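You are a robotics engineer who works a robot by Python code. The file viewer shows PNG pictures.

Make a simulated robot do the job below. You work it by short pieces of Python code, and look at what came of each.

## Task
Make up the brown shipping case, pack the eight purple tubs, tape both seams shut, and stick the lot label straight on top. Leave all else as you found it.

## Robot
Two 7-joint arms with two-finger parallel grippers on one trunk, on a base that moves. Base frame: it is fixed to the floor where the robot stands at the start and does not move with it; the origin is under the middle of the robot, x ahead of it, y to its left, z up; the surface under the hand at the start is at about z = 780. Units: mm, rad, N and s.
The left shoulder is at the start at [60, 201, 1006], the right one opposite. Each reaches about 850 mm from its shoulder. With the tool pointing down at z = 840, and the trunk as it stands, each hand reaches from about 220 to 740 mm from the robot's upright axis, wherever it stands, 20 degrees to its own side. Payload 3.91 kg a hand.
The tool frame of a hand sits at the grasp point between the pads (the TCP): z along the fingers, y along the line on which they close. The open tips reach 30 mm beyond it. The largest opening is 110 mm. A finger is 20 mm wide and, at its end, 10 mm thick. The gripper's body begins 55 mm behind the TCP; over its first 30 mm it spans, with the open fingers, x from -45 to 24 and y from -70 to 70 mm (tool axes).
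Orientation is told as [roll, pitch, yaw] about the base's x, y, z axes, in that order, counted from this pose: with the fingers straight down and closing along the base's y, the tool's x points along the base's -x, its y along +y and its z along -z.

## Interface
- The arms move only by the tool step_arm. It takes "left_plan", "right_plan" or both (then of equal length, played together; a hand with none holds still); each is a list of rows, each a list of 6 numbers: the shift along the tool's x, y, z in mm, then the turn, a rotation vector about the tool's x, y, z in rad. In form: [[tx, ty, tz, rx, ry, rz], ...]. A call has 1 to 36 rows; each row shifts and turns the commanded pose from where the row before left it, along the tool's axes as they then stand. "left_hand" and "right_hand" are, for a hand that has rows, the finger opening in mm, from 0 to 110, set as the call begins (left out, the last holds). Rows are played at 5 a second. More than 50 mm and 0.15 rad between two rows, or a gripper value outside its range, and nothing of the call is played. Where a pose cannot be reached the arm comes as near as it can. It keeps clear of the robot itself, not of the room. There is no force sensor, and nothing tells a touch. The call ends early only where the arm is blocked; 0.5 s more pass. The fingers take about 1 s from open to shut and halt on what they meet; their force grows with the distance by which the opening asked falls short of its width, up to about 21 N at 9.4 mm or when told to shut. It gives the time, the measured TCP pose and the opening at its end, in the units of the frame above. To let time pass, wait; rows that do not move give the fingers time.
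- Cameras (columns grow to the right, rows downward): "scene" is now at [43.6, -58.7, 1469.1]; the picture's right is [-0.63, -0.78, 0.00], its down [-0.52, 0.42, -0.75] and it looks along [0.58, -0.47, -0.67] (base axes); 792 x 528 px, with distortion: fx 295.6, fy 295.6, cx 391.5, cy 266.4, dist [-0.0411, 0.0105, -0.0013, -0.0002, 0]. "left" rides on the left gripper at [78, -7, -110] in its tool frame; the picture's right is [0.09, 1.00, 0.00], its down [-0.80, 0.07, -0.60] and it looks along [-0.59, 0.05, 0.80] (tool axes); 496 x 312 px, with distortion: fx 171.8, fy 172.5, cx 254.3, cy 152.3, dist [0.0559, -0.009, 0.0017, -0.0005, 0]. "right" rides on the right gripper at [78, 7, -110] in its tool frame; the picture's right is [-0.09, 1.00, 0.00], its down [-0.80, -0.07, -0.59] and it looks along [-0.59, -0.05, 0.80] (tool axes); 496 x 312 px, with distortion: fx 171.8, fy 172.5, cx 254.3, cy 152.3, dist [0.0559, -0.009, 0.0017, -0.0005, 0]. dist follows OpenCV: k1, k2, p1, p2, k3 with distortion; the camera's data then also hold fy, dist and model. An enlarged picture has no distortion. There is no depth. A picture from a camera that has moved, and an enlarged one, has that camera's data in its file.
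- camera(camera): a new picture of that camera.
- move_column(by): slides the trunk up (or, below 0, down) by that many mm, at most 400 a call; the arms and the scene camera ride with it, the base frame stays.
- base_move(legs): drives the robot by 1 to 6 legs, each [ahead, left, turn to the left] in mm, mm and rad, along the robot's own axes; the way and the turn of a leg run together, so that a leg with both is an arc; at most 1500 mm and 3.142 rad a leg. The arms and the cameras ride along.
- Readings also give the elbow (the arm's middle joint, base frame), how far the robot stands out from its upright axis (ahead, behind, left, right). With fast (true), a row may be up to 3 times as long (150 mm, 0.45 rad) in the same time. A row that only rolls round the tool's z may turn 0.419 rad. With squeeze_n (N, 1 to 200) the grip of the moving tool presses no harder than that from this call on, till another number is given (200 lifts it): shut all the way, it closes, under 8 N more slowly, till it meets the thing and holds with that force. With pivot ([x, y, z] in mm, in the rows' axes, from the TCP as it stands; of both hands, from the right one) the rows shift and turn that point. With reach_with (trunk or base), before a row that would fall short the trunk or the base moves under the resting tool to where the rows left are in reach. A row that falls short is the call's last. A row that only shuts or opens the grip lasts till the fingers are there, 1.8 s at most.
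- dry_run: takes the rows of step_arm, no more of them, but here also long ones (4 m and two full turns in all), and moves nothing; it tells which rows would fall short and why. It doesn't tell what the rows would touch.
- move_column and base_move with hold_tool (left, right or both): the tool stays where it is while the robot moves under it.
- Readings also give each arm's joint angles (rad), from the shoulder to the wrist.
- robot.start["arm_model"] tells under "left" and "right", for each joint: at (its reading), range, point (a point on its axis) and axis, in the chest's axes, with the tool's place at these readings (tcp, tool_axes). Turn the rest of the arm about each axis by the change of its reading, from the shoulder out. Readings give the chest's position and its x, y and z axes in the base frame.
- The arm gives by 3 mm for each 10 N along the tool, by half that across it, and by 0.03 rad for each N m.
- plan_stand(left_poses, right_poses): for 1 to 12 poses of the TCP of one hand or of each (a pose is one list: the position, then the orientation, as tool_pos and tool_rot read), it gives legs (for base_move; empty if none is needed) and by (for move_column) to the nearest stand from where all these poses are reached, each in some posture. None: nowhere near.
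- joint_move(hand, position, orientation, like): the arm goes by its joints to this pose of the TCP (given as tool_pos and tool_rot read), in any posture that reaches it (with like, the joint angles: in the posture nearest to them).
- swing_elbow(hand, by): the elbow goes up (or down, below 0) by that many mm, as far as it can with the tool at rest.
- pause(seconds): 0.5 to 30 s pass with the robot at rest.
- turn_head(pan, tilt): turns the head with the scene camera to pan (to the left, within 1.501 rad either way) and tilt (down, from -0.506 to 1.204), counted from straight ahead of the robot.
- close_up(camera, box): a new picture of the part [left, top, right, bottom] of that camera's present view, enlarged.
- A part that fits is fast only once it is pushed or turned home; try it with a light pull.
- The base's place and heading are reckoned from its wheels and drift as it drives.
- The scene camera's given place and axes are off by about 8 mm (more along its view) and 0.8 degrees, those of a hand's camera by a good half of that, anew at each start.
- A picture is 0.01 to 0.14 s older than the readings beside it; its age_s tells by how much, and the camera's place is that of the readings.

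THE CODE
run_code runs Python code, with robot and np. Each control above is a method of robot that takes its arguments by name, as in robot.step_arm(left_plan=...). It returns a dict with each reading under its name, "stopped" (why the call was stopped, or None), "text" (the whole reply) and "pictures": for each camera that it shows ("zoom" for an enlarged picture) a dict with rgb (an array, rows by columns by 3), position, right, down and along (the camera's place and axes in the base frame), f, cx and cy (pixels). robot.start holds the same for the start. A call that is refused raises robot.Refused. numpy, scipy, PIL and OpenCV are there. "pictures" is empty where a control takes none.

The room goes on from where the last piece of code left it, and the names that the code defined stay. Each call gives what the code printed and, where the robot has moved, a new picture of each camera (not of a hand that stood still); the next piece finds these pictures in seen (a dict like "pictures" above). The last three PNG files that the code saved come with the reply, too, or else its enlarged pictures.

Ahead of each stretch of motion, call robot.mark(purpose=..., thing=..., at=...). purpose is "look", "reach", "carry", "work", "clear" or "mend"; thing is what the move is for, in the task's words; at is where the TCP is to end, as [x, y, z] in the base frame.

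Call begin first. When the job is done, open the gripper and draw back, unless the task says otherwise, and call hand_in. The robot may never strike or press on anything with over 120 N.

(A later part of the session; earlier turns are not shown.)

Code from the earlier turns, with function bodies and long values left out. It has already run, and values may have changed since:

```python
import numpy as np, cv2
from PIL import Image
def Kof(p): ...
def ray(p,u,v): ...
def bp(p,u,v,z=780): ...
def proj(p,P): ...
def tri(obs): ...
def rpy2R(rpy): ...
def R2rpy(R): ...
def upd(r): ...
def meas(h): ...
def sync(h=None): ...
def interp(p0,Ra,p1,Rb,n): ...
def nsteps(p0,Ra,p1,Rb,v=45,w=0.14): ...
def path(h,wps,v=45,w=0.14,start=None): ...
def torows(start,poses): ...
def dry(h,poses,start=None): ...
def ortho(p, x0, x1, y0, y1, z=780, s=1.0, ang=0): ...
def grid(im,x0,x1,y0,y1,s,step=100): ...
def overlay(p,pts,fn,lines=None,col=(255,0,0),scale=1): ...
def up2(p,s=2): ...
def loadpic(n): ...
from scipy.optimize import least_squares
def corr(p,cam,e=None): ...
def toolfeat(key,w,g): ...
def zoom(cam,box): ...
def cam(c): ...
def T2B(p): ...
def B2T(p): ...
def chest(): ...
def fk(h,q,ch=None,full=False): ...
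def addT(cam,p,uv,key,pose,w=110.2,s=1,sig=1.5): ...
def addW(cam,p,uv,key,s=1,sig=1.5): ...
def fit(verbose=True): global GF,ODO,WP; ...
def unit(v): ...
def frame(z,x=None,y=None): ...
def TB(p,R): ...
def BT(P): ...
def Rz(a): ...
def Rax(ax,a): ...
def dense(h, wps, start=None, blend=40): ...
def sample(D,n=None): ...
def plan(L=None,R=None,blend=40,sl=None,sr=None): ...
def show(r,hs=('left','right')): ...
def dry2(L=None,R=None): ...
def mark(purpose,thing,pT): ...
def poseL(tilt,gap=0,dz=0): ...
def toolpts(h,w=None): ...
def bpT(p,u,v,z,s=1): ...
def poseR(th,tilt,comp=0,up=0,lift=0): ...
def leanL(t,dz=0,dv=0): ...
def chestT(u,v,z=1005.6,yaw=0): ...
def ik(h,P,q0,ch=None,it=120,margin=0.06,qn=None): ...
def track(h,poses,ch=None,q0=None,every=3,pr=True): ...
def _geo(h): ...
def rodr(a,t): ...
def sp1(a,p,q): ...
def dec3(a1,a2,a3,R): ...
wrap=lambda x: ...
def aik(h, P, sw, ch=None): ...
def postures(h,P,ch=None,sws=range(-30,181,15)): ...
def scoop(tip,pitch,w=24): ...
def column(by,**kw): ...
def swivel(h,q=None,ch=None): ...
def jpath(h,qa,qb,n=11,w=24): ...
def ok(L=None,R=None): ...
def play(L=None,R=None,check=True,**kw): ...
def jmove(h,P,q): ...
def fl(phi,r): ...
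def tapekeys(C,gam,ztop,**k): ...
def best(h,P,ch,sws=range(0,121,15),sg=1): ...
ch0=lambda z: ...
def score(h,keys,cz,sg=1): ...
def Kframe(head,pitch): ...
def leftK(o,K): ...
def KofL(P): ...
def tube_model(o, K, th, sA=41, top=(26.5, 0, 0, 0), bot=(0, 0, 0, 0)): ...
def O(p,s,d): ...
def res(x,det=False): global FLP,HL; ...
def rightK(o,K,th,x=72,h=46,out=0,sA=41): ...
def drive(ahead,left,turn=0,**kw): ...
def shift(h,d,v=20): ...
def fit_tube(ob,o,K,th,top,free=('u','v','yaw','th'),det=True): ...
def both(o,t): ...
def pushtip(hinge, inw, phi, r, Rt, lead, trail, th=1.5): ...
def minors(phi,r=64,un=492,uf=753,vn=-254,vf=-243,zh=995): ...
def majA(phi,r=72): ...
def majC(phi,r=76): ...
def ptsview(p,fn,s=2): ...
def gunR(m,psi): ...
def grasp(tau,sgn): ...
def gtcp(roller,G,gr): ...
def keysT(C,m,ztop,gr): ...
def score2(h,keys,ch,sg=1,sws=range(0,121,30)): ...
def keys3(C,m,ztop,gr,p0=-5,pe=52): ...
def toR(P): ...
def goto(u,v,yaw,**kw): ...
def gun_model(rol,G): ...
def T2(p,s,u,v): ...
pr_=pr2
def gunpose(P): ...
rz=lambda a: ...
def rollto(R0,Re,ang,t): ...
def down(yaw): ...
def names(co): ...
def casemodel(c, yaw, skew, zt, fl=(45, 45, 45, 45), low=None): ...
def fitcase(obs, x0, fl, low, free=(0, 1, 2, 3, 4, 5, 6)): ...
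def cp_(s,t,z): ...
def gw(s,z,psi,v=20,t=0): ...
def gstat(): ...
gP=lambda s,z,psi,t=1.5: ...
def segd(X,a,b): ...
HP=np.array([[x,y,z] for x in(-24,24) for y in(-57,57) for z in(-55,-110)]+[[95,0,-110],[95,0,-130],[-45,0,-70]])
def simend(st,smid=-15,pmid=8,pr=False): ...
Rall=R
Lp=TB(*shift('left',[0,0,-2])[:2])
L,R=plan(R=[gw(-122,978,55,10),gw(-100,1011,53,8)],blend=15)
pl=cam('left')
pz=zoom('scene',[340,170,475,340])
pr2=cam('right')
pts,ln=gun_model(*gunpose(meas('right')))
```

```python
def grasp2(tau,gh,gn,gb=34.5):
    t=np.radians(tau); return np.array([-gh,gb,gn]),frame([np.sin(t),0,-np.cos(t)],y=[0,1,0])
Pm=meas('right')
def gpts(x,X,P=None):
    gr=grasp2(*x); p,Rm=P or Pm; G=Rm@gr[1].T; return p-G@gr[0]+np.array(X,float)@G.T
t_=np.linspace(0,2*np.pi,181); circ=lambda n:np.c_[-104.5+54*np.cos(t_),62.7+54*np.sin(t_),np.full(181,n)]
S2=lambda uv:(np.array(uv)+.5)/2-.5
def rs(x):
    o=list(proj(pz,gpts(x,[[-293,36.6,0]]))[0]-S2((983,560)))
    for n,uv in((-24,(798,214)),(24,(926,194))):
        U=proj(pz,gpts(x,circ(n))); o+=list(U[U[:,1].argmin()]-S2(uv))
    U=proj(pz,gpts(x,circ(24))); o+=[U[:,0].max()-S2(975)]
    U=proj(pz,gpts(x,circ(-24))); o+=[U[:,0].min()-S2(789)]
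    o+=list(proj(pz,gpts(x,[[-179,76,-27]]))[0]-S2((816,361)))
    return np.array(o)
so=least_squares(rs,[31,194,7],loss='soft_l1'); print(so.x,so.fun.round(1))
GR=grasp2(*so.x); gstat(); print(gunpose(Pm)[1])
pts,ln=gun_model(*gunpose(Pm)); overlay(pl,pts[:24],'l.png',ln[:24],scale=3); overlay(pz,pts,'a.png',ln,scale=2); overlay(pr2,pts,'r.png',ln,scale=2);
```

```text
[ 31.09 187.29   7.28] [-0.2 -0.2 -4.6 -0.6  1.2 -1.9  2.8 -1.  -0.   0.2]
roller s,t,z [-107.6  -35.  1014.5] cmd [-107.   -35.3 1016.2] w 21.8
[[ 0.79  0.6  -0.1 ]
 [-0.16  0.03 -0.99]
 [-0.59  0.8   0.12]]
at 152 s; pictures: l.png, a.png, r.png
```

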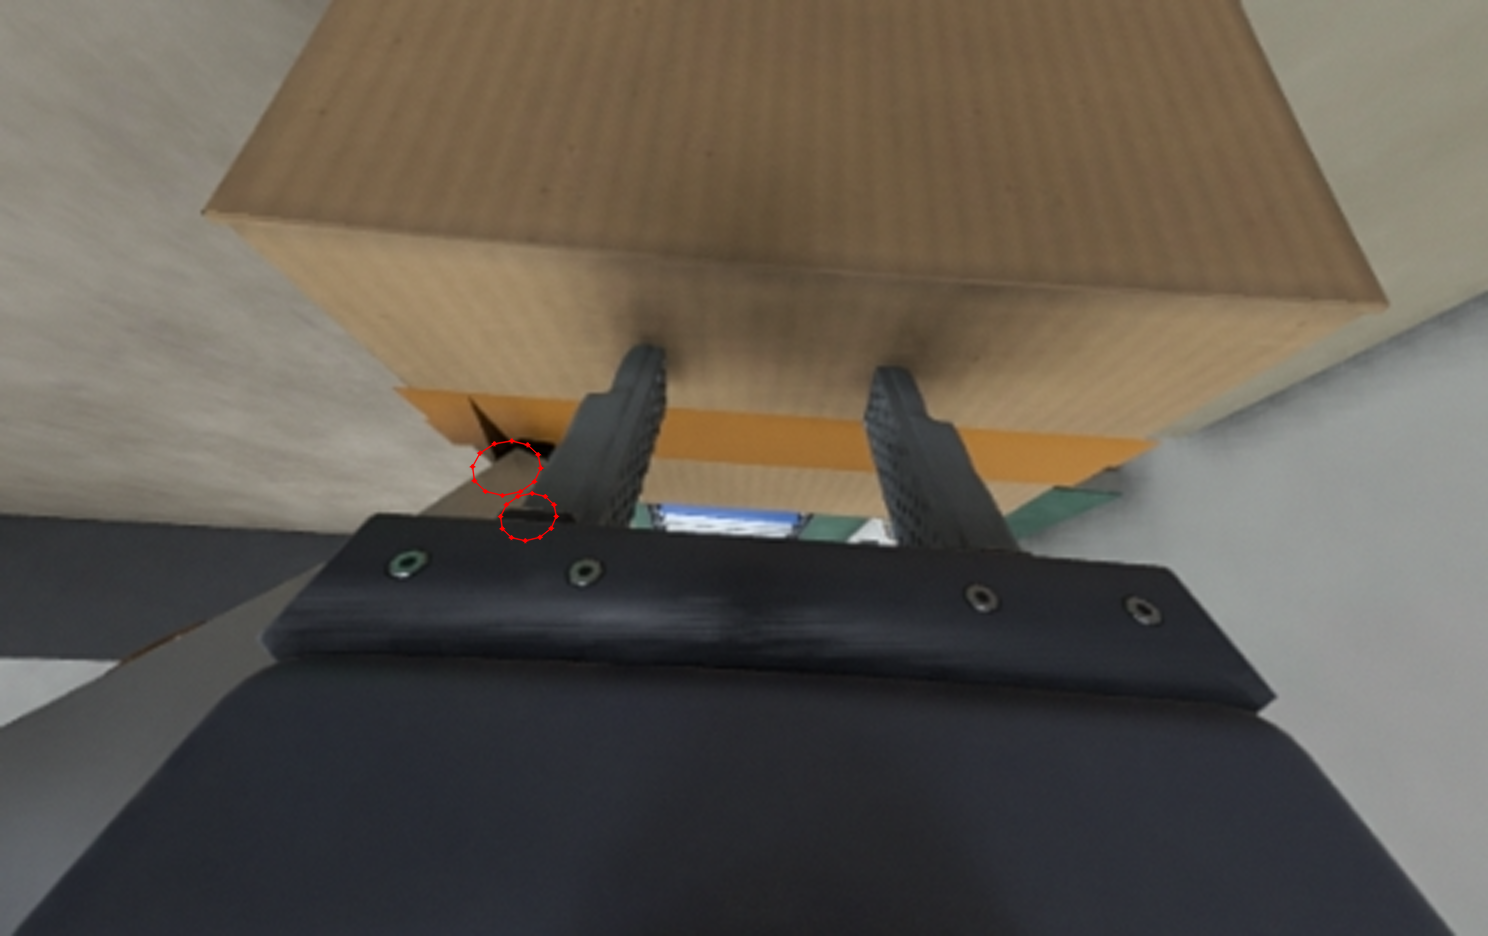

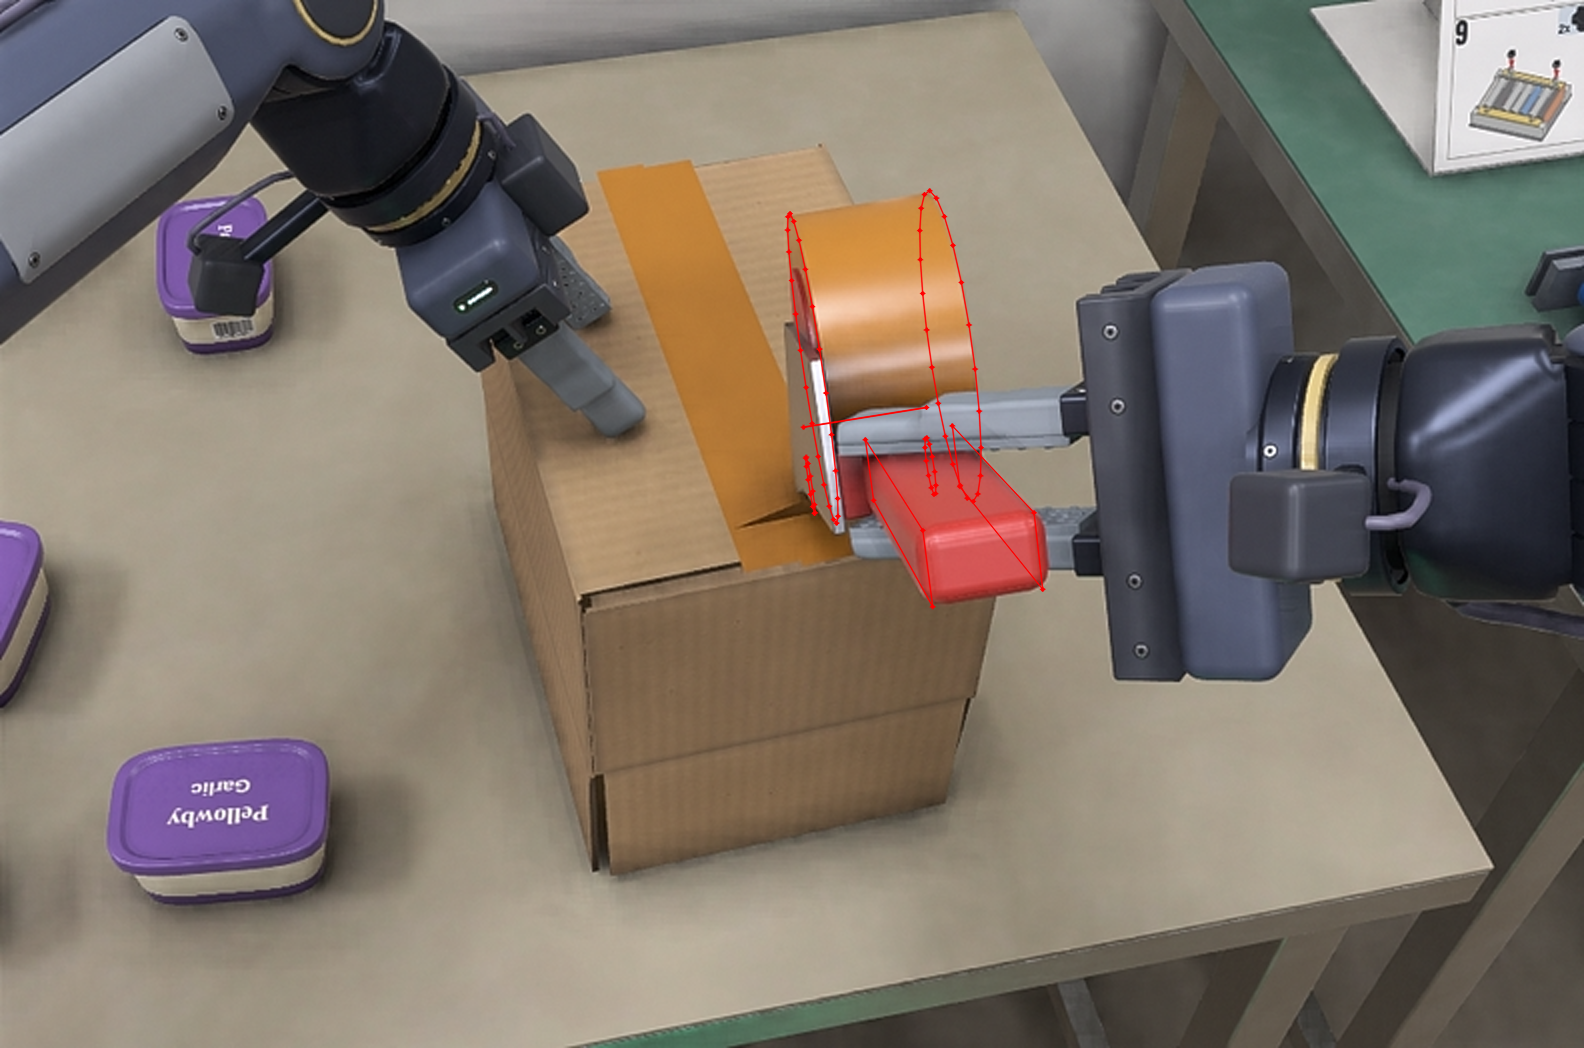

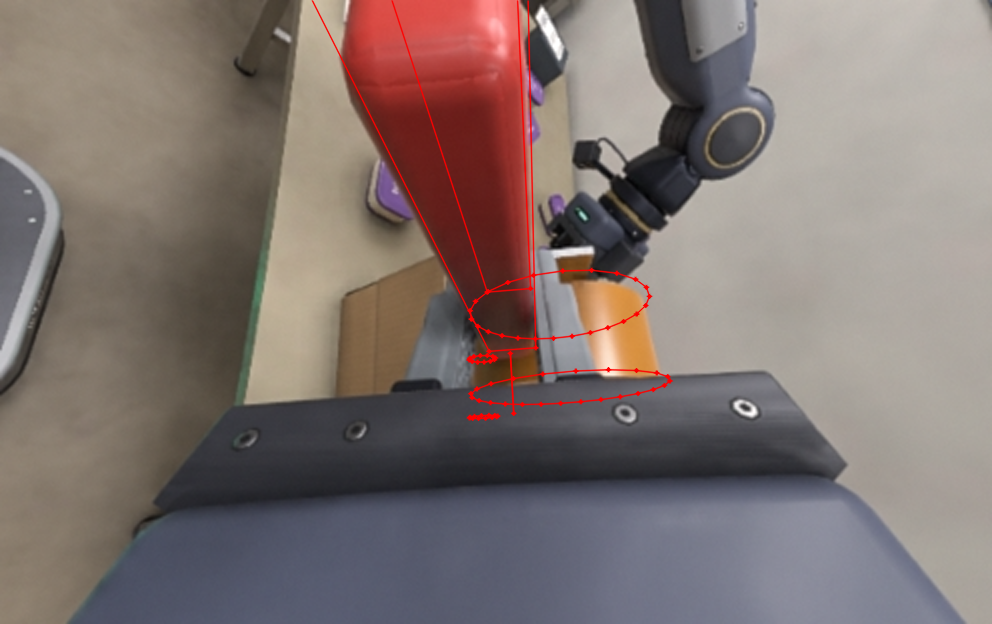

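```python
zl=zoom('left',[130,110,230,180]); Image.fromarray(cv2.resize(zl['rgb'],None,fx=2,fy=2,interpolation=cv2.INTER_CUBIC)).save('b.png')
rc_=lambda n:np.c_[12*np.cos(t_),12*np.sin(t_),np.full(181,n)]
def rs2(x):
    o=list(rs(x)*0.5); U=proj(pl,gpts(x,rc_(-25))); k=U[:,1].argmin(); o+=list((U[k]-((np.array([533,441])+.5)/3-.5))*[1,3])
    U=proj(pr2,gpts(x,circ(-24))); o+=[(U[:,1].min()-S2(281))*2]
    o+=list(proj(pr2,gpts(x,[[-179,76,-29]]))[0]-S2((593,247)))
    return np.array(o)
so=least_squares(rs2,[31,194,7],loss='soft_l1'); print(so.x,so.fun.round(1))
GR=grasp2(*so.x); gstat()
pts,ln=gun_model(*gunpose(Pm)); overlay(zl,pts[:24],'l.png',ln[:24],scale=2); overlay(pr2,pts,'r.png',ln,scale=2);
```

```text
[ 29.91 194.18   5.97] [-2.  -1.7 -0.4 -1.   2.2 -1.5  2.2  1.6  0.8 -0.9 -1.  -1.2 -0.5  0.1  0.1]
roller s,t,z [-103.   -41.5 1011. ] cmd [-102.3  -41.8 1012.7] w 21.8
at 152 s; pictures: b.png, l.png, r.png
```

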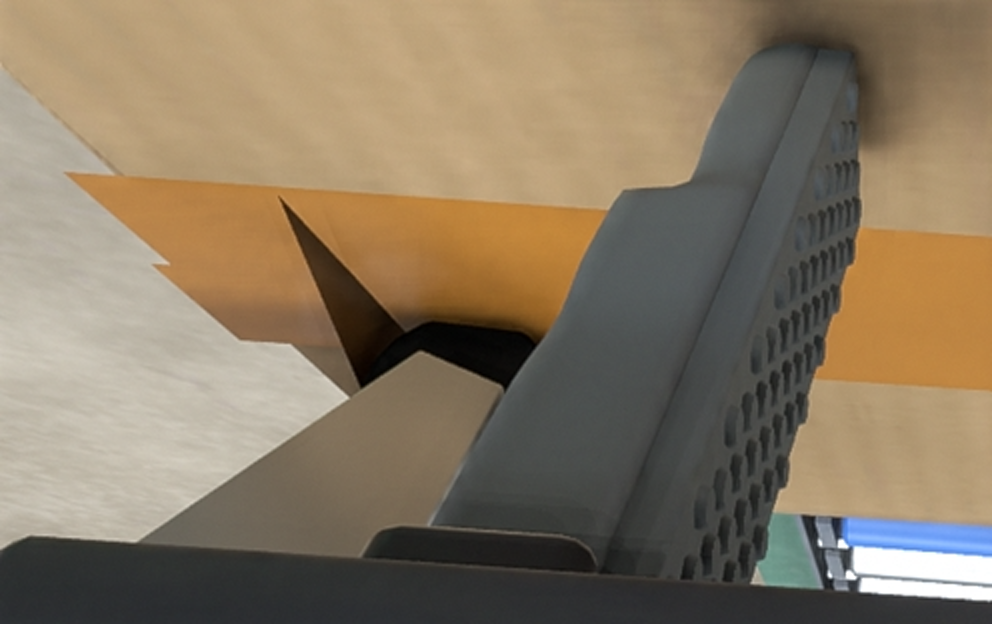

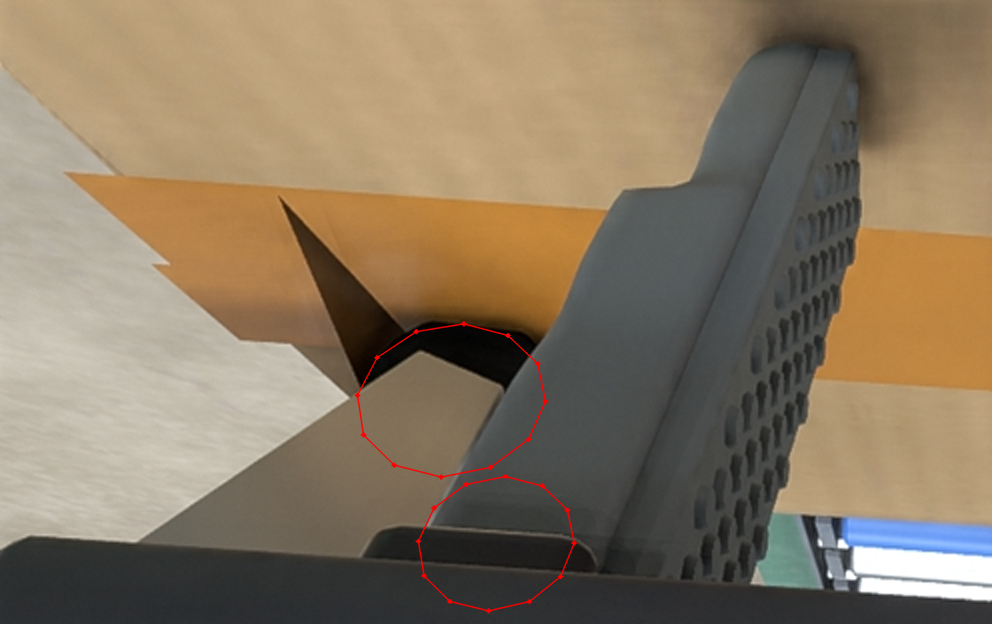

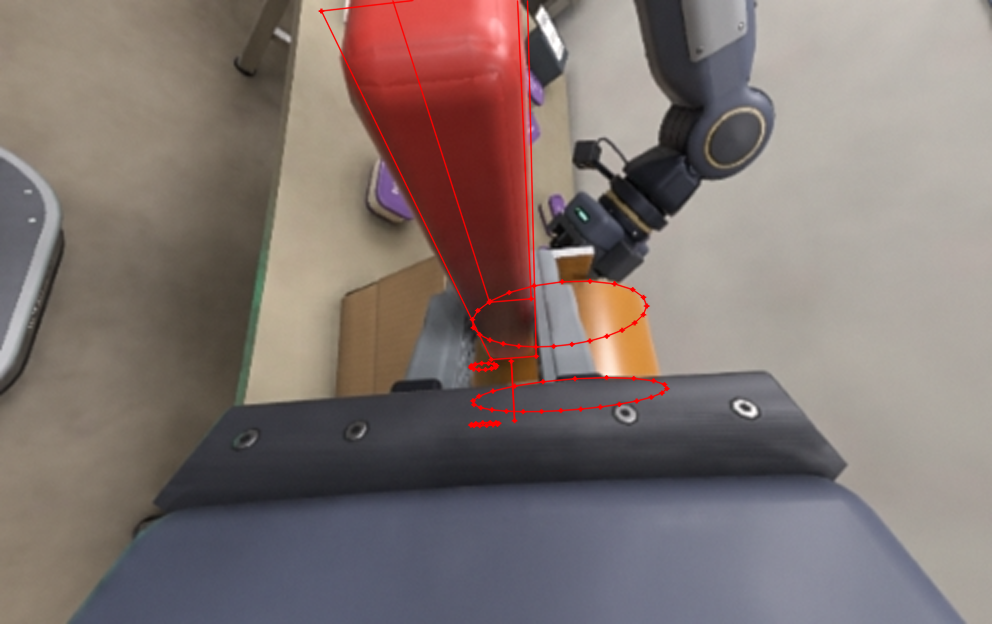

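```python
wr=[gw(-112,1017,53,14,-18),gw(-132,1016,53,12,0),gw(-151,1009,54,9),gw(-151,993,55,8),gw(-141,984,55,4)]
L,R=plan(R=wr,blend=5); track('right',R,every=4)
mark('mend','tape on the bottom seam',BT(R[-1])[0])
play(R=R); gstat()
pl=cam('left'); pz=zoom('scene',[340,200,475,340]); pr2=cam('right')
pts,ln=gun_model(*gunpose(meas('right')))
overlay(pl,pts[:24],'l.png',ln[:24],scale=2); overlay(pz,pts,'a.png',ln,scale=2);
```

```text
0 [ 0.21 -0.02 -0.15  2.15  1.05  1.02 -0.01] elb [  91. -425. 1423.] wr [ 337. -459. 1235.] 
4 [ 0.27  0.06 -0.2   2.07  1.03  1.27 -0.06] elb [ 116. -432. 1420.] wr [ 351. -490. 1223.] 
8 [ 0.27 -0.02 -0.2   2.2   1.03  1.25 -0.11] elb [  91. -425. 1423.] wr [ 318. -475. 1216.] 
12 [ 0.3   0.02 -0.24  2.25  1.05  1.24 -0.26] elb [ 104. -429. 1422.] wr [ 307. -476. 1190.] 
15 [ 0.3   0.07 -0.23  2.24  1.07  1.23 -0.28] elb [ 118. -433. 1420.] wr [ 315. -475. 1182.] 
right T [ 388.5 -293.3 1120.9] z [ 0.37  0.88 -0.29] x [-0.72  0.47  0.51] w 22.1 | err [-2.2  0.6 -2.7] [-0.002, 0.013, -0.004] 
   q [0.295, 0.056, -0.236, 2.257, 1.065, 1.223, -0.278] elb [ 113. -431. 1420.]
t 156.0 stopped None chest [  39.75 -110.   1105.  ]
roller s,t,z [-144.9   -0.   979.5] cmd [-141.   -0.  984.] w 22.1
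at 156 s; pictures: scene, right, l.png, a.png
```

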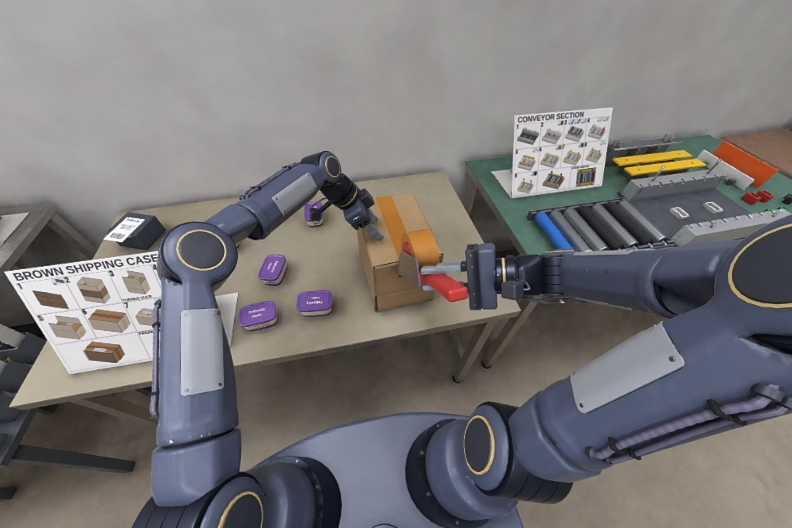

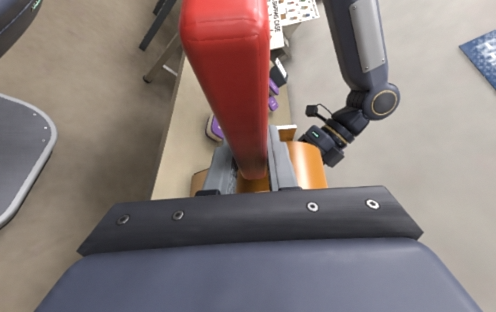

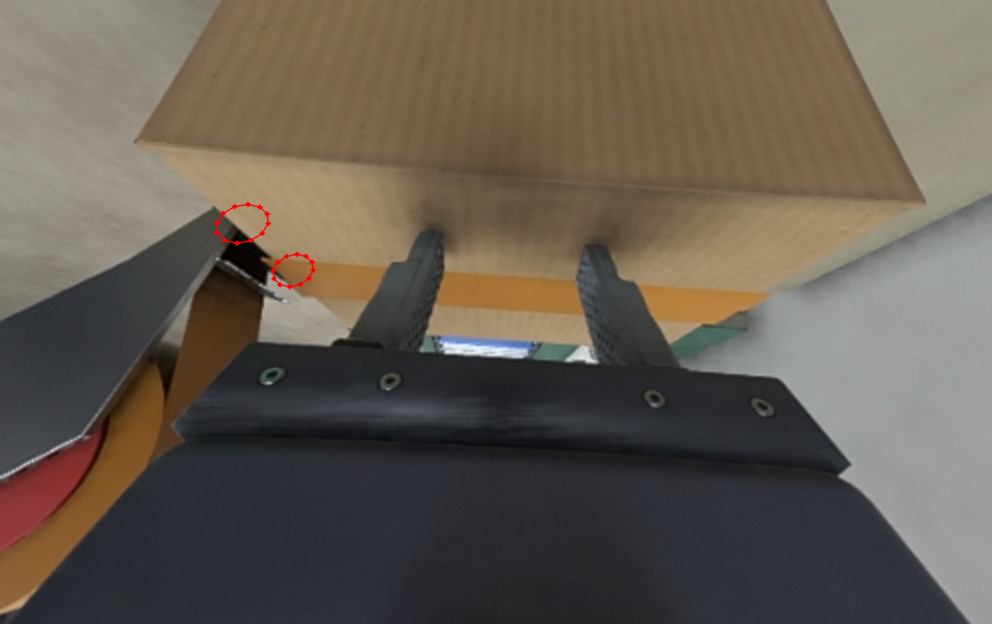

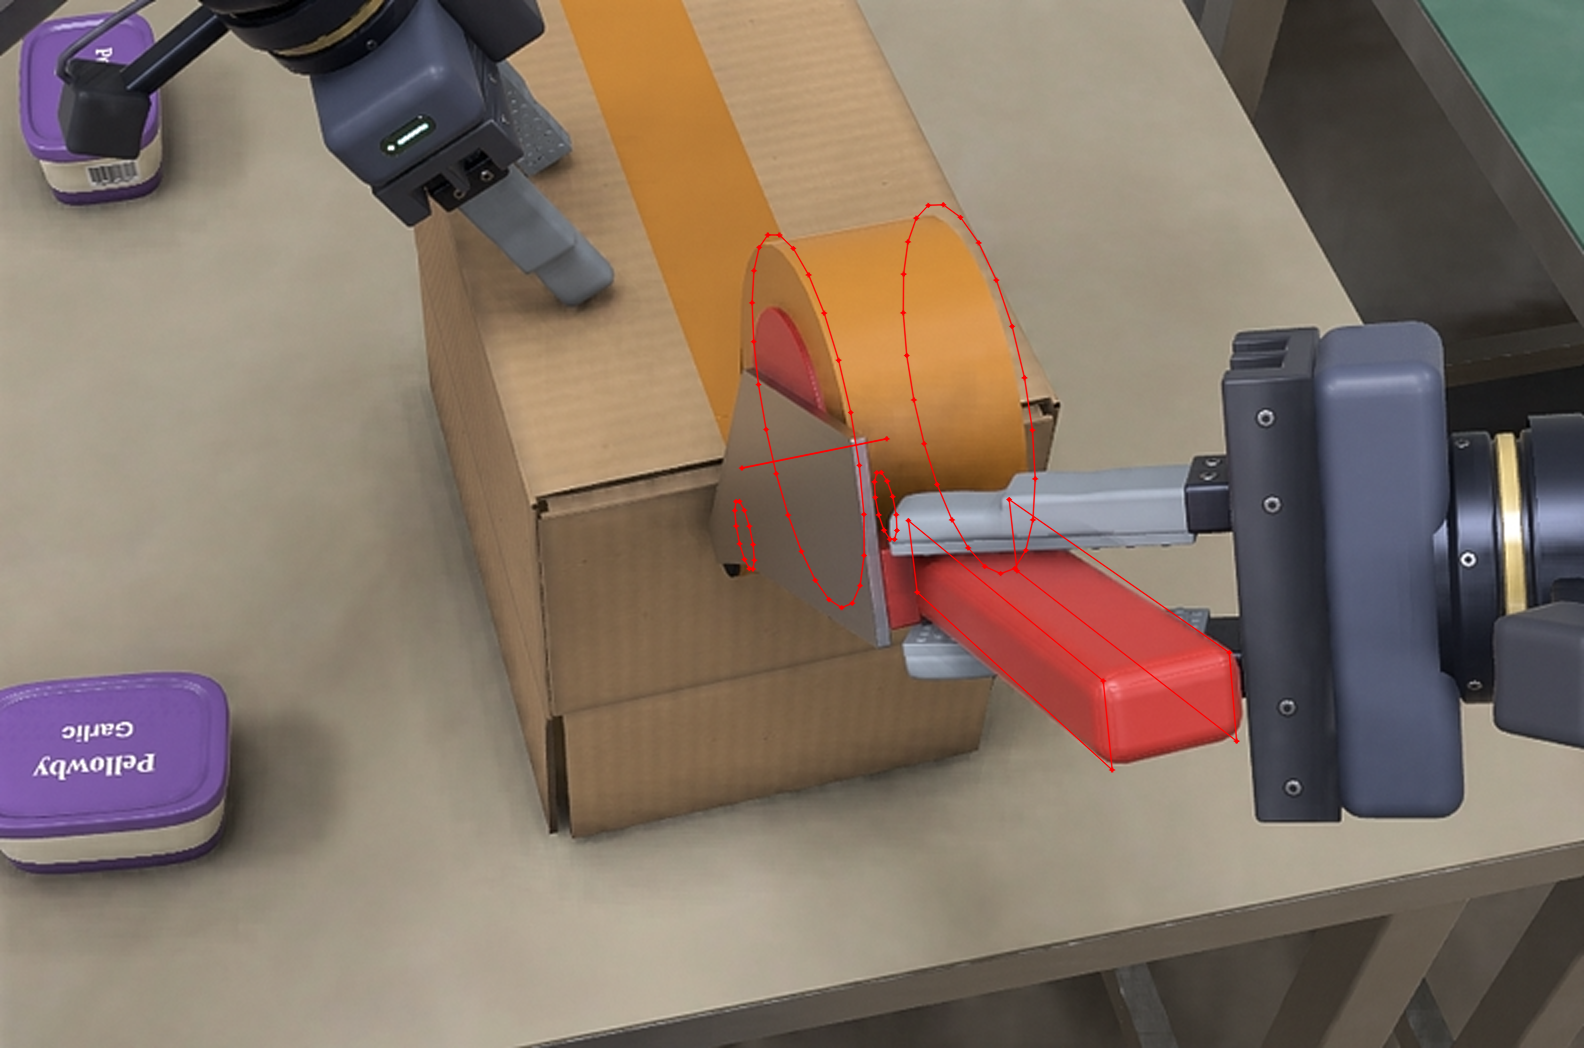

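```python
L,R=plan(R=[gw(-140.5,970,57,8,-2),gw(-140.5,942,58,9,-3)],blend=5)
mark('work','tape on the bottom seam',BT(R[-1])[0])
play(R=R); gstat()
zl=zoom('left',[70,60,220,180]); pz=zoom('scene',[340,200,475,340]); pr2=cam('right')
Image.fromarray(cv2.resize(zl['rgb'],None,fx=2,fy=2,interpolation=cv2.INTER_CUBIC)).save('l.png')
Image.fromarray(cv2.resize(pz['rgb'],None,fx=2,fy=2,interpolation=cv2.INTER_CUBIC)).save('a.png')
```

```text
right T [ 384.1 -296.  1072.5] z [ 0.38  0.89 -0.27] x [-0.75  0.46  0.47] w 22.8 | err [-0.2  1.2 -1.7] [0.001, 0.011, 0.001] 
   q [0.363, 0.218, -0.274, 2.302, 1.124, 1.234, -0.572] elb [ 166. -448. 1406.]
t 157.5 stopped None chest [  39.99 -110.14 1105.1 ]
roller s,t,z [-142.1   -1.5  938.8] cmd [-140.5   -3.   942. ] w 22.8
at 157 s; pictures: scene, right, l.png, a.png
```

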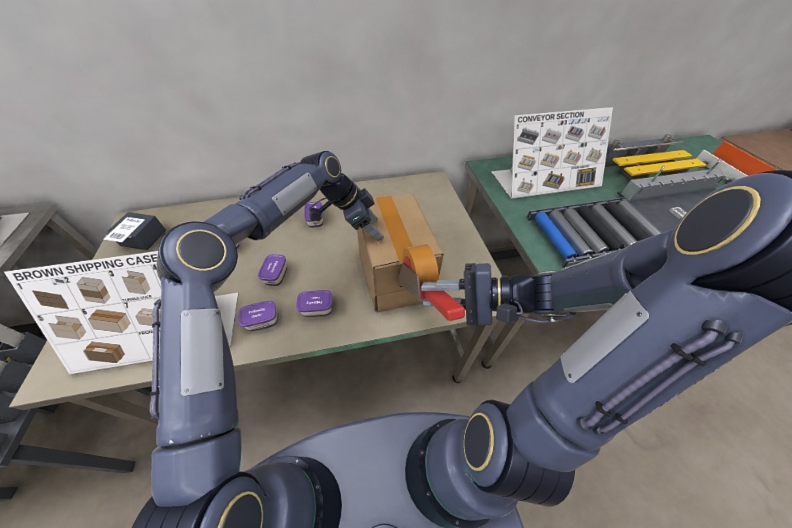

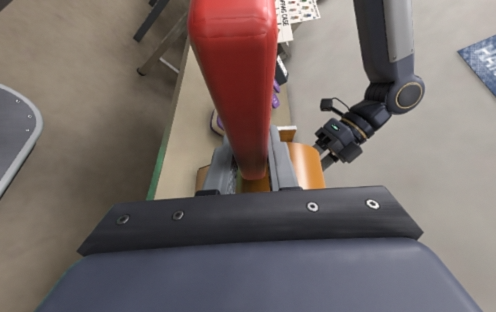

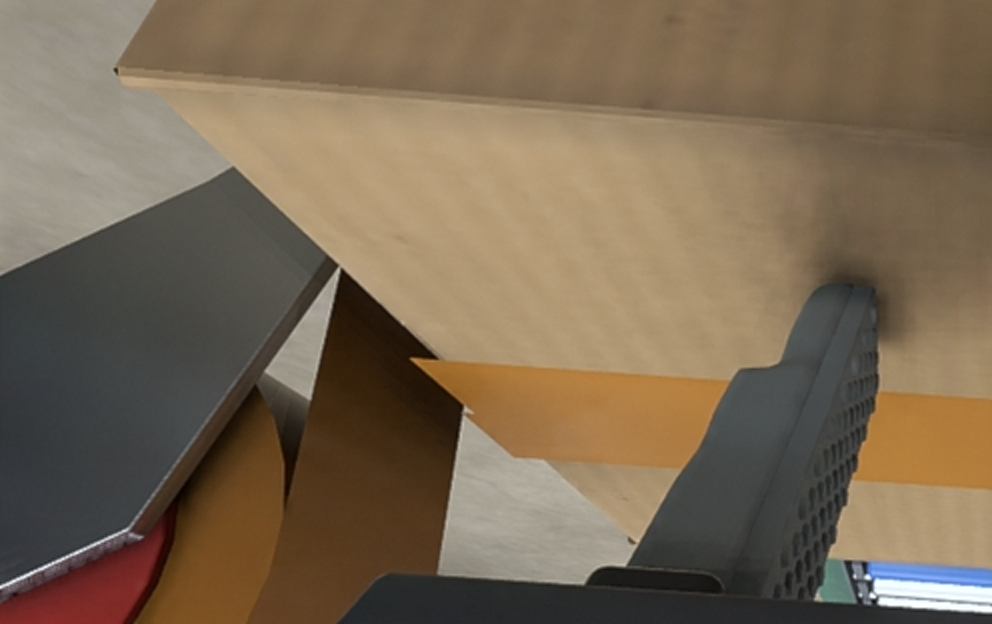

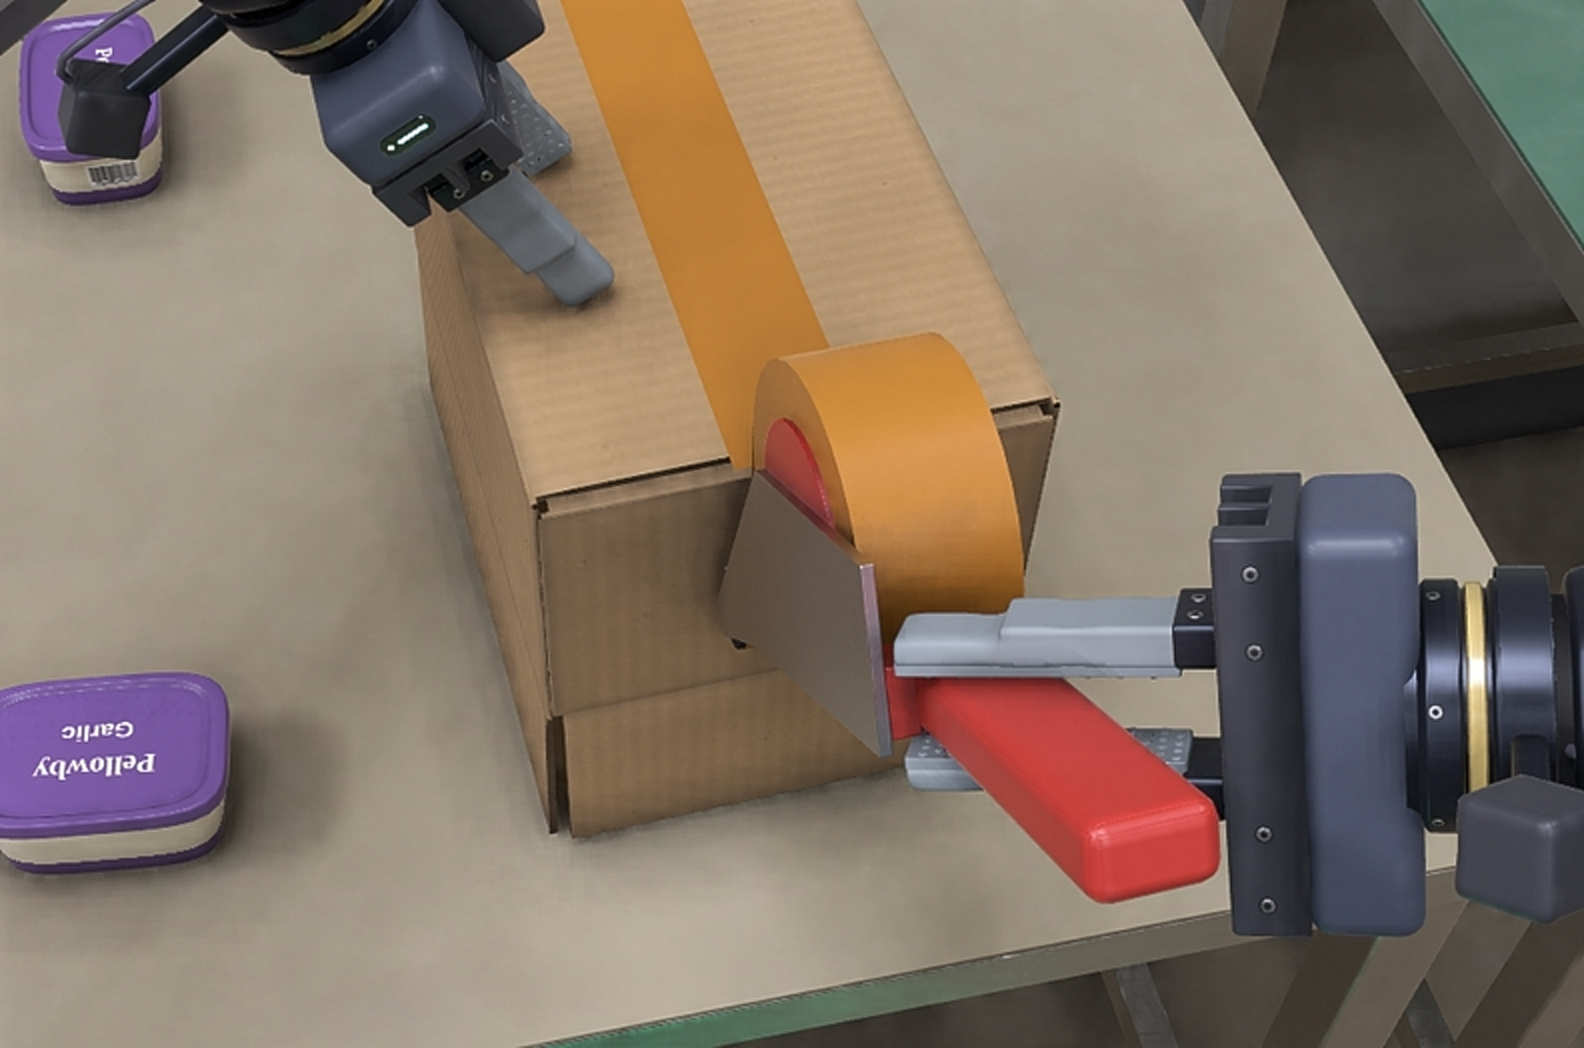

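```python
z1=zoom('scene',[385,250,425,295]); z2=zoom('scene',[80,300,135,340]); z3=zoom('scene',[75,335,130,370])
Image.fromarray(np.hstack([z1['rgb'],z2['rgb']])).save('a.png'); Image.fromarray(z3['rgb']).save('b.png')
```

```text
at 157 s; pictures: a.png, b.png
```

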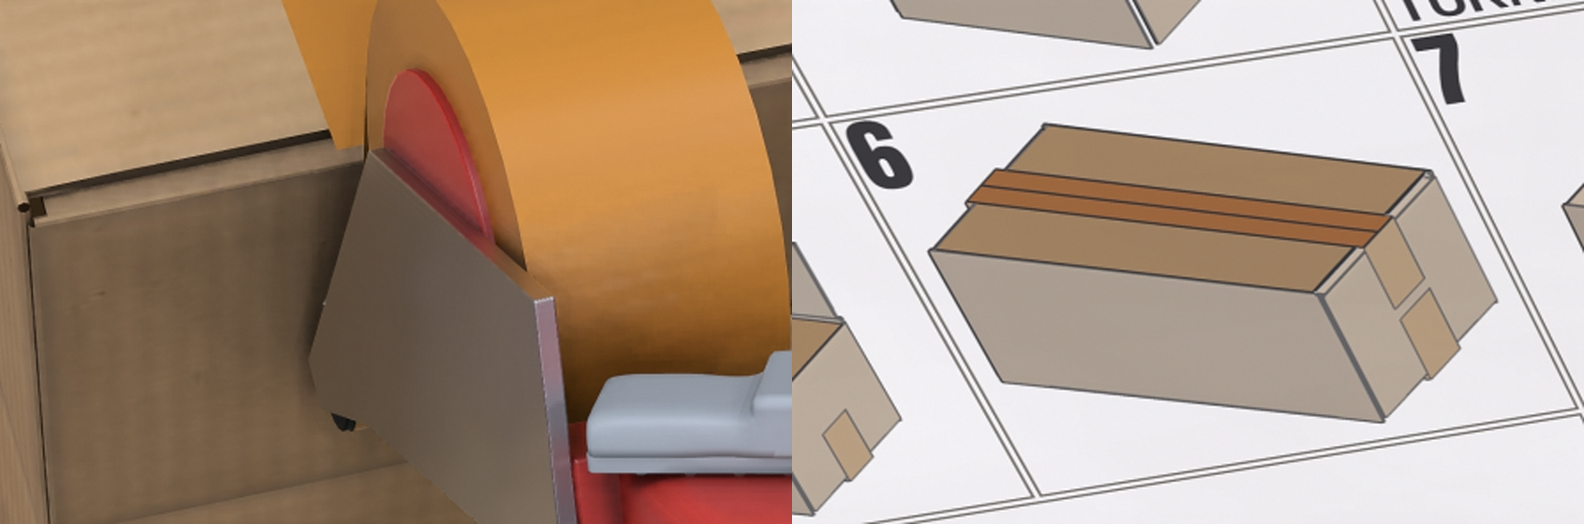

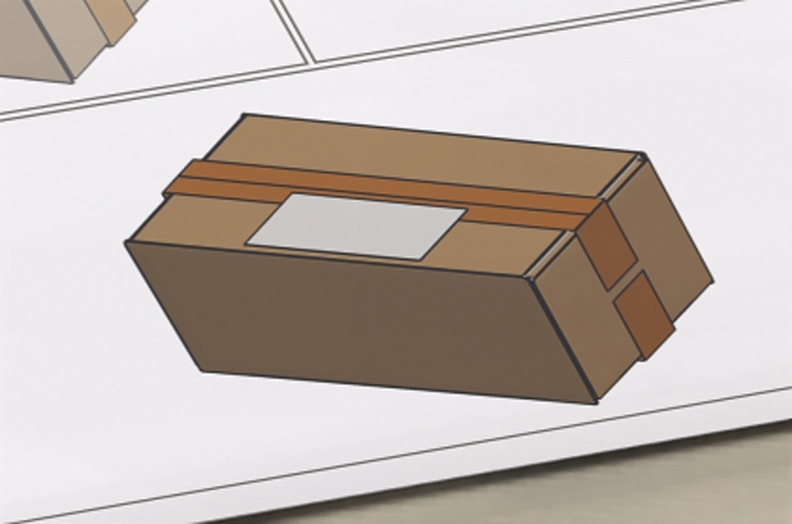

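```python
GR=grasp2(31,194,6)
for ps_ in(70,76,82,88):
    L,R=plan(R=[gw(-140,955,ps_-6,20),gw(-139,980,ps_,12)],blend=5)
    o=track('right',R,every=40); q,pts=o[-1][:2]; P=R[-1]
    X=np.vstack([gun_model(*gunpose(P))[0][-8:],P[0]+HP@P[1].T,pts[5]]); print(ps_,'clear',segd(X,pts[0],pts[1]),segd(X,pts[1],pts[3]),B2T(X).min(0))
    try: ok(None,R); print('ok')
    except Exception as e: print(str(e)[:200])
```

```text
0 [ 0.39  0.22 -0.28  2.33  1.15  1.25 -0.68] elb [ 165. -451. 1405.] wr [ 295. -477. 1123.] 
4 [ 0.44  0.21 -0.29  2.39  1.18  1.31 -0.9 ] elb [ 160. -453. 1406.] wr [ 270. -475. 1115.] 
70 clear 140.6574748356743 123.45030820093191 [ 225.09 -475.29 1027.86]
ok
0 [ 0.39  0.24 -0.28  2.32  1.15  1.25 -0.69] elb [ 171. -453. 1403.] wr [ 296. -478. 1119.] 
6 [ 0.51  0.32 -0.3   2.42  1.19  1.36 -1.14] elb [ 187. -470. 1390.] wr [ 258. -476. 1086.] 
76 clear 126.4248692018898 116.95798180939005 [ 211.18 -475.86 1006.98]
ok
0 [ 0.4   0.25 -0.28  2.32  1.15  1.26 -0.71] elb [ 174. -454. 1402.] wr [ 296. -478. 1116.] 
7 [ 0.58  0.44 -0.29  2.42  1.2   1.41 -1.38] elb [ 216. -491. 1366.] wr [ 248. -476. 1056.] 
82 clear 122.783419351129 120.7916785954233 [ 200.8 -476.3  985.8]
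ok
0 [ 0.4   0.26 -0.28  2.32  1.15  1.26 -0.71] elb [ 175. -455. 1401.] wr [ 296. -478. 1115.] 
9 [ 0.65  0.57 -0.27  2.41  1.19  1.45 -1.59] elb [ 241. -514. 1335.] wr [ 242. -477. 1025.] 
88 clear 122.995505761589 134.91480624503842 [ 194.09 -476.59  964.55]
ok
at 157 s; pictures: scene
```

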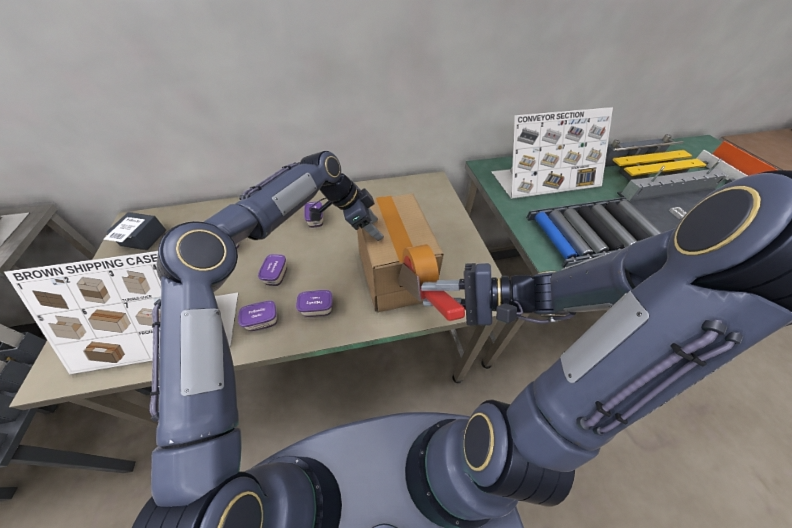

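```python
L,R=plan(R=[gw(-141,948,72,22),gw(-141,960,80,14),gw(-141,978,80,6)],blend=5)
mark('mend','tape on the bottom seam',BT(R[-1])[0])
play(R=R); gstat()
zl=zoom('left',[50,60,220,180]); pz=zoom('scene',[350,220,475,340]); pr2=cam('right')
Image.fromarray(cv2.resize(zl['rgb'],None,fx=2,fy=2,interpolation=cv2.INTER_CUBIC)).save('l.png')
Image.fromarray(cv2.resize(pz['rgb'],None,fx=2,fy=2,interpolation=cv2.INTER_CUBIC)).save('a.png')
```

```text
right T [ 344.9 -294.5 1042.2] z [ 0.46  0.88 -0.1 ] x [-0.87  0.47  0.15] w 24.0 | err [-0.1  1.5 -3.5] [-0.007, 0.006, 0.002] 
   q [0.569, 0.4, -0.291, 2.435, 1.192, 1.381, -1.316] elb [ 208. -484. 1372.]
t 159.8 stopped None chest [  39.77 -110.1  1105.  ]
roller s,t,z [-141.5    1.5  973.4] cmd [-141.   -0.  978.] w 24.0
at 160 s; pictures: scene, right, l.png, a.png
```

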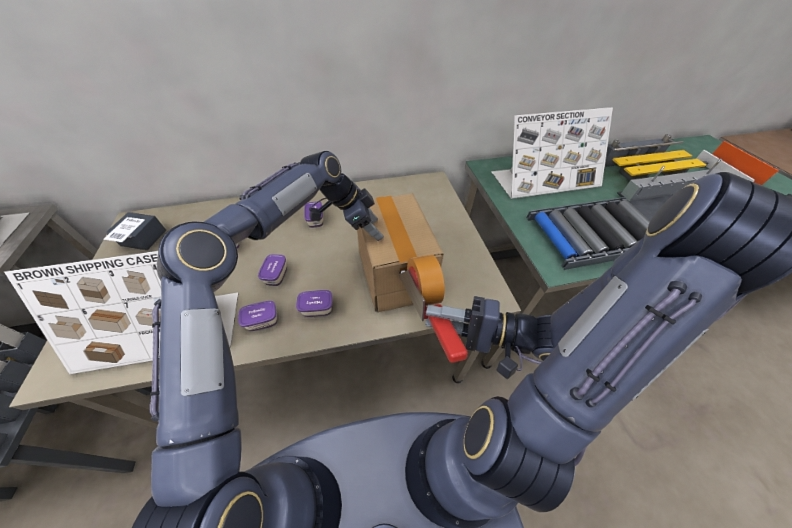

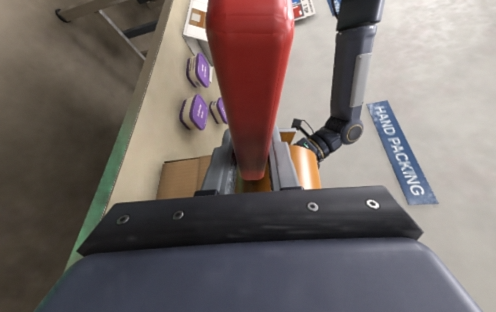

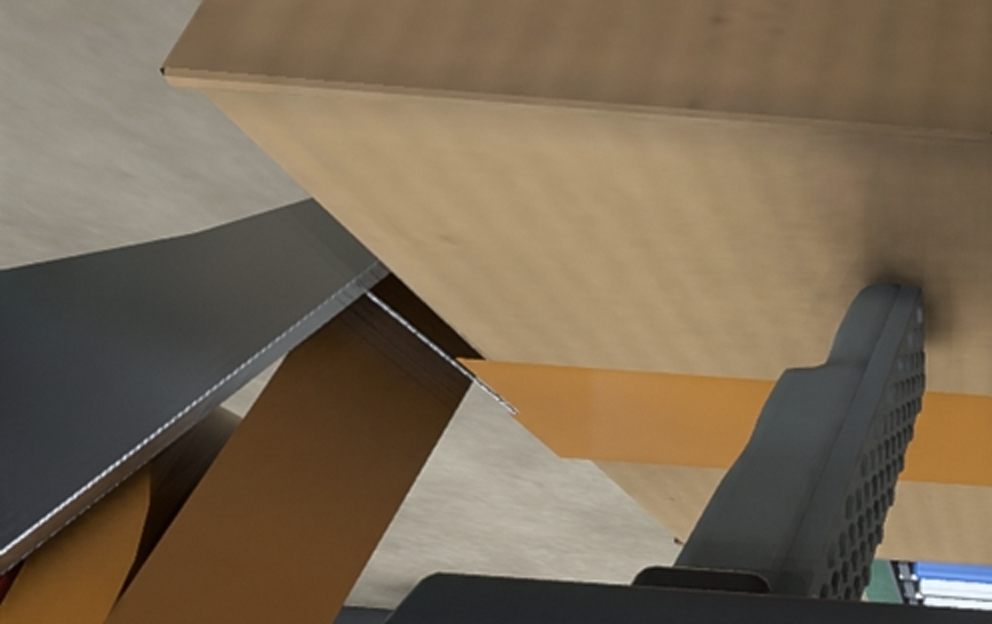

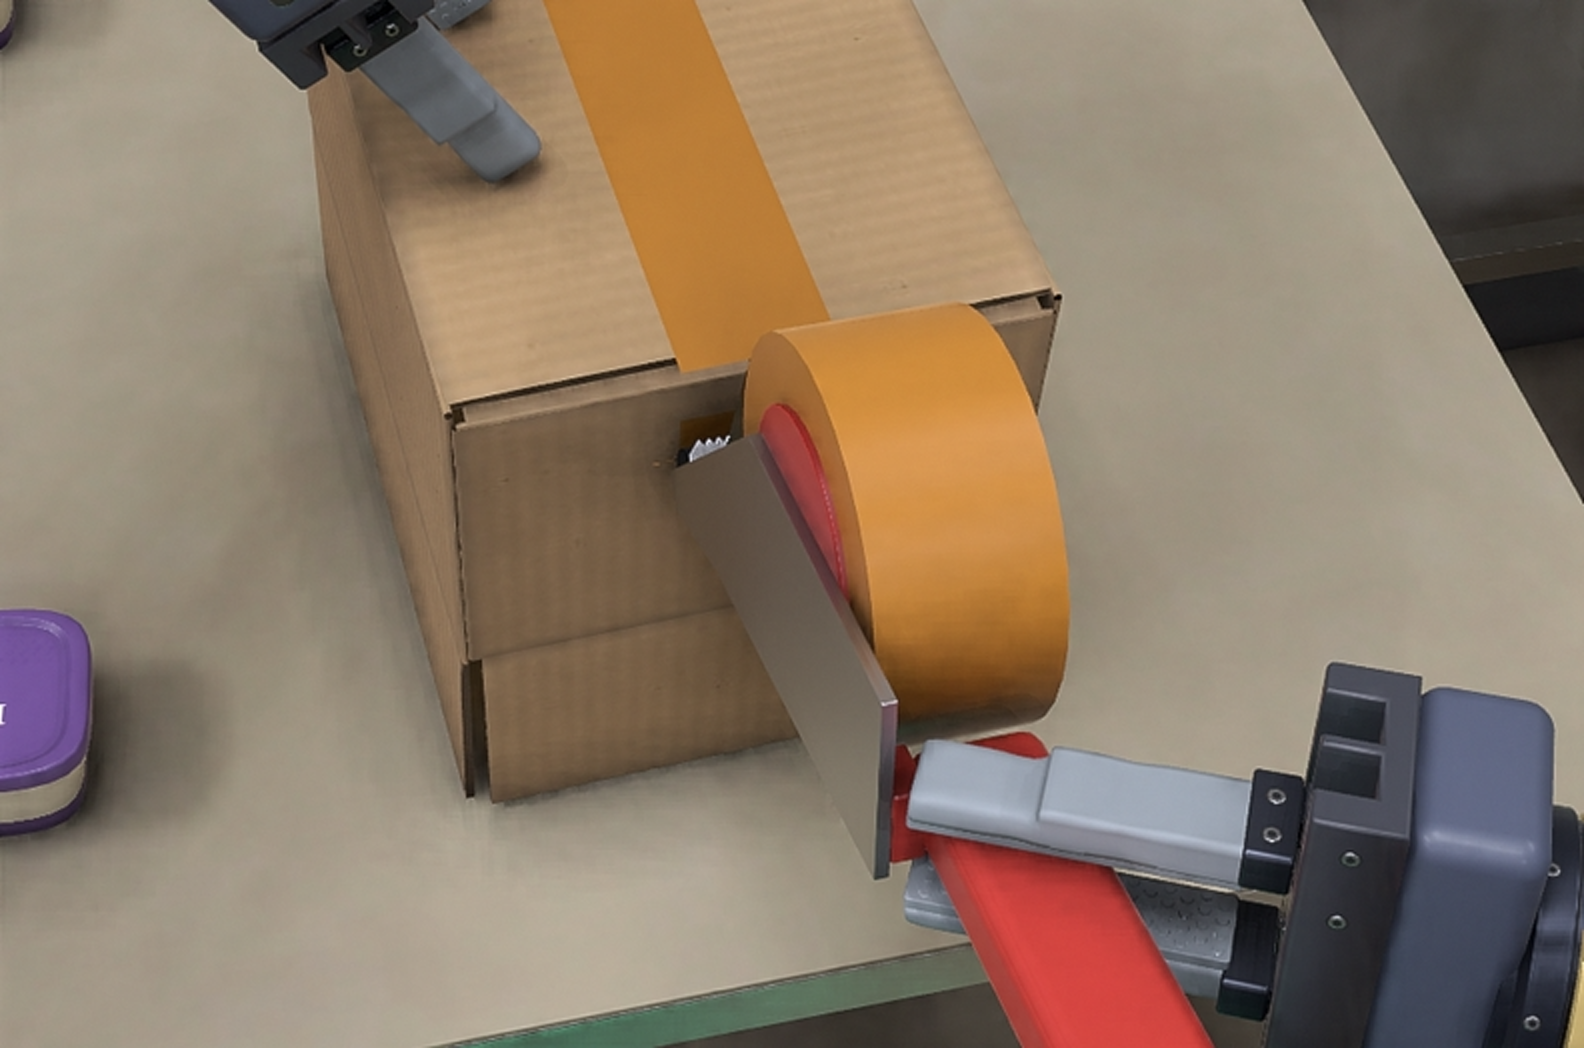

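```python
for ps_ in(94,100,105):
    L,R=plan(R=[gw(-146,980,ps_-8,30),gw(-143,984,ps_,20),gw(-140,950,ps_,12)],blend=5)
    o=track('right',R,every=40); 
    for k in(len(R)//2,len(R)-1):
        q,pts=o[k][:2]; P=R[k]
        X=np.vstack([gun_model(*gunpose(P))[0][-8:],P[0]+HP@P[1].T,pts[5]]); print(ps_,'clear',segd(X,pts[0],pts[1]),segd(X,pts[1],pts[3]),B2T(X[:8]).mean(0),B2T(X).min(0))
    try: ok(None,R); print('ok')
    except Exception as e: print(str(e)[:200])
print(B2T(pts).round())
```

```text
0 [ 0.63  0.5  -0.29  2.43  1.18  1.43 -1.49] elb [ 226. -503. 1352.] wr [ 239. -477. 1041.] 
6 [ 0.74  0.82 -0.24  2.32  1.18  1.47 -1.86] elb [ 279. -547. 1265.] wr [ 238. -477.  963.] 
94 clear 123.82590464477073 154.23009842394512 [ 298.06 -292.11 1002.31] [ 187.35 -476.9   940.34]
94 clear 132.52844635625837 168.67813624959388 [ 300.82 -291.98  970.61] [ 190.11 -476.77  908.64]
ok
0 [ 0.63  0.51 -0.29  2.42  1.19  1.43 -1.5 ] elb [ 228. -503. 1350.] wr [ 242. -477. 1040.] 
7 [ 0.78  0.94 -0.22  2.26  1.17  1.49 -1.99] elb [ 289. -561. 1228.] wr [ 238. -477.  932.] 
100 clear 131.4036611641544 161.45133499605225 [ 297.07 -292.15  979.07] [ 188.04 -476.89  913.36]
100 clear 138.86345316621882 178.259361277568 [ 299.92 -292.02  946.45] [ 190.89 -476.75  880.74]
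ok
0 [ 0.62  0.51 -0.28  2.42  1.19  1.43 -1.5 ] elb [ 229. -503. 1350.] wr [ 243. -477. 1039.] 
8 [ 0.81  1.02 -0.19  2.2   1.15  1.51 -2.09] elb [ 294. -569. 1199.] wr [ 241. -477.  906.] 
105 clear 134.12405322037557 164.50197097554042 [ 296.51 -292.18  970.98] [ 188.3  -476.89  904.2 ]
105 clear 144.38469291084658 189.756730981317 [ 301.11 -291.97  926.34] [ 194.41 -476.63  858.07]
ok
[[  97. -256.  954.]
 [  97. -311. 1105.]
 [ 156. -388. 1133.]
 [ 294. -569. 1199.]
 [ 277. -539. 1105.]
 [ 241. -477.  906.]
 [ 273. -415.  915.]]
at 160 s; pictures: scene
```

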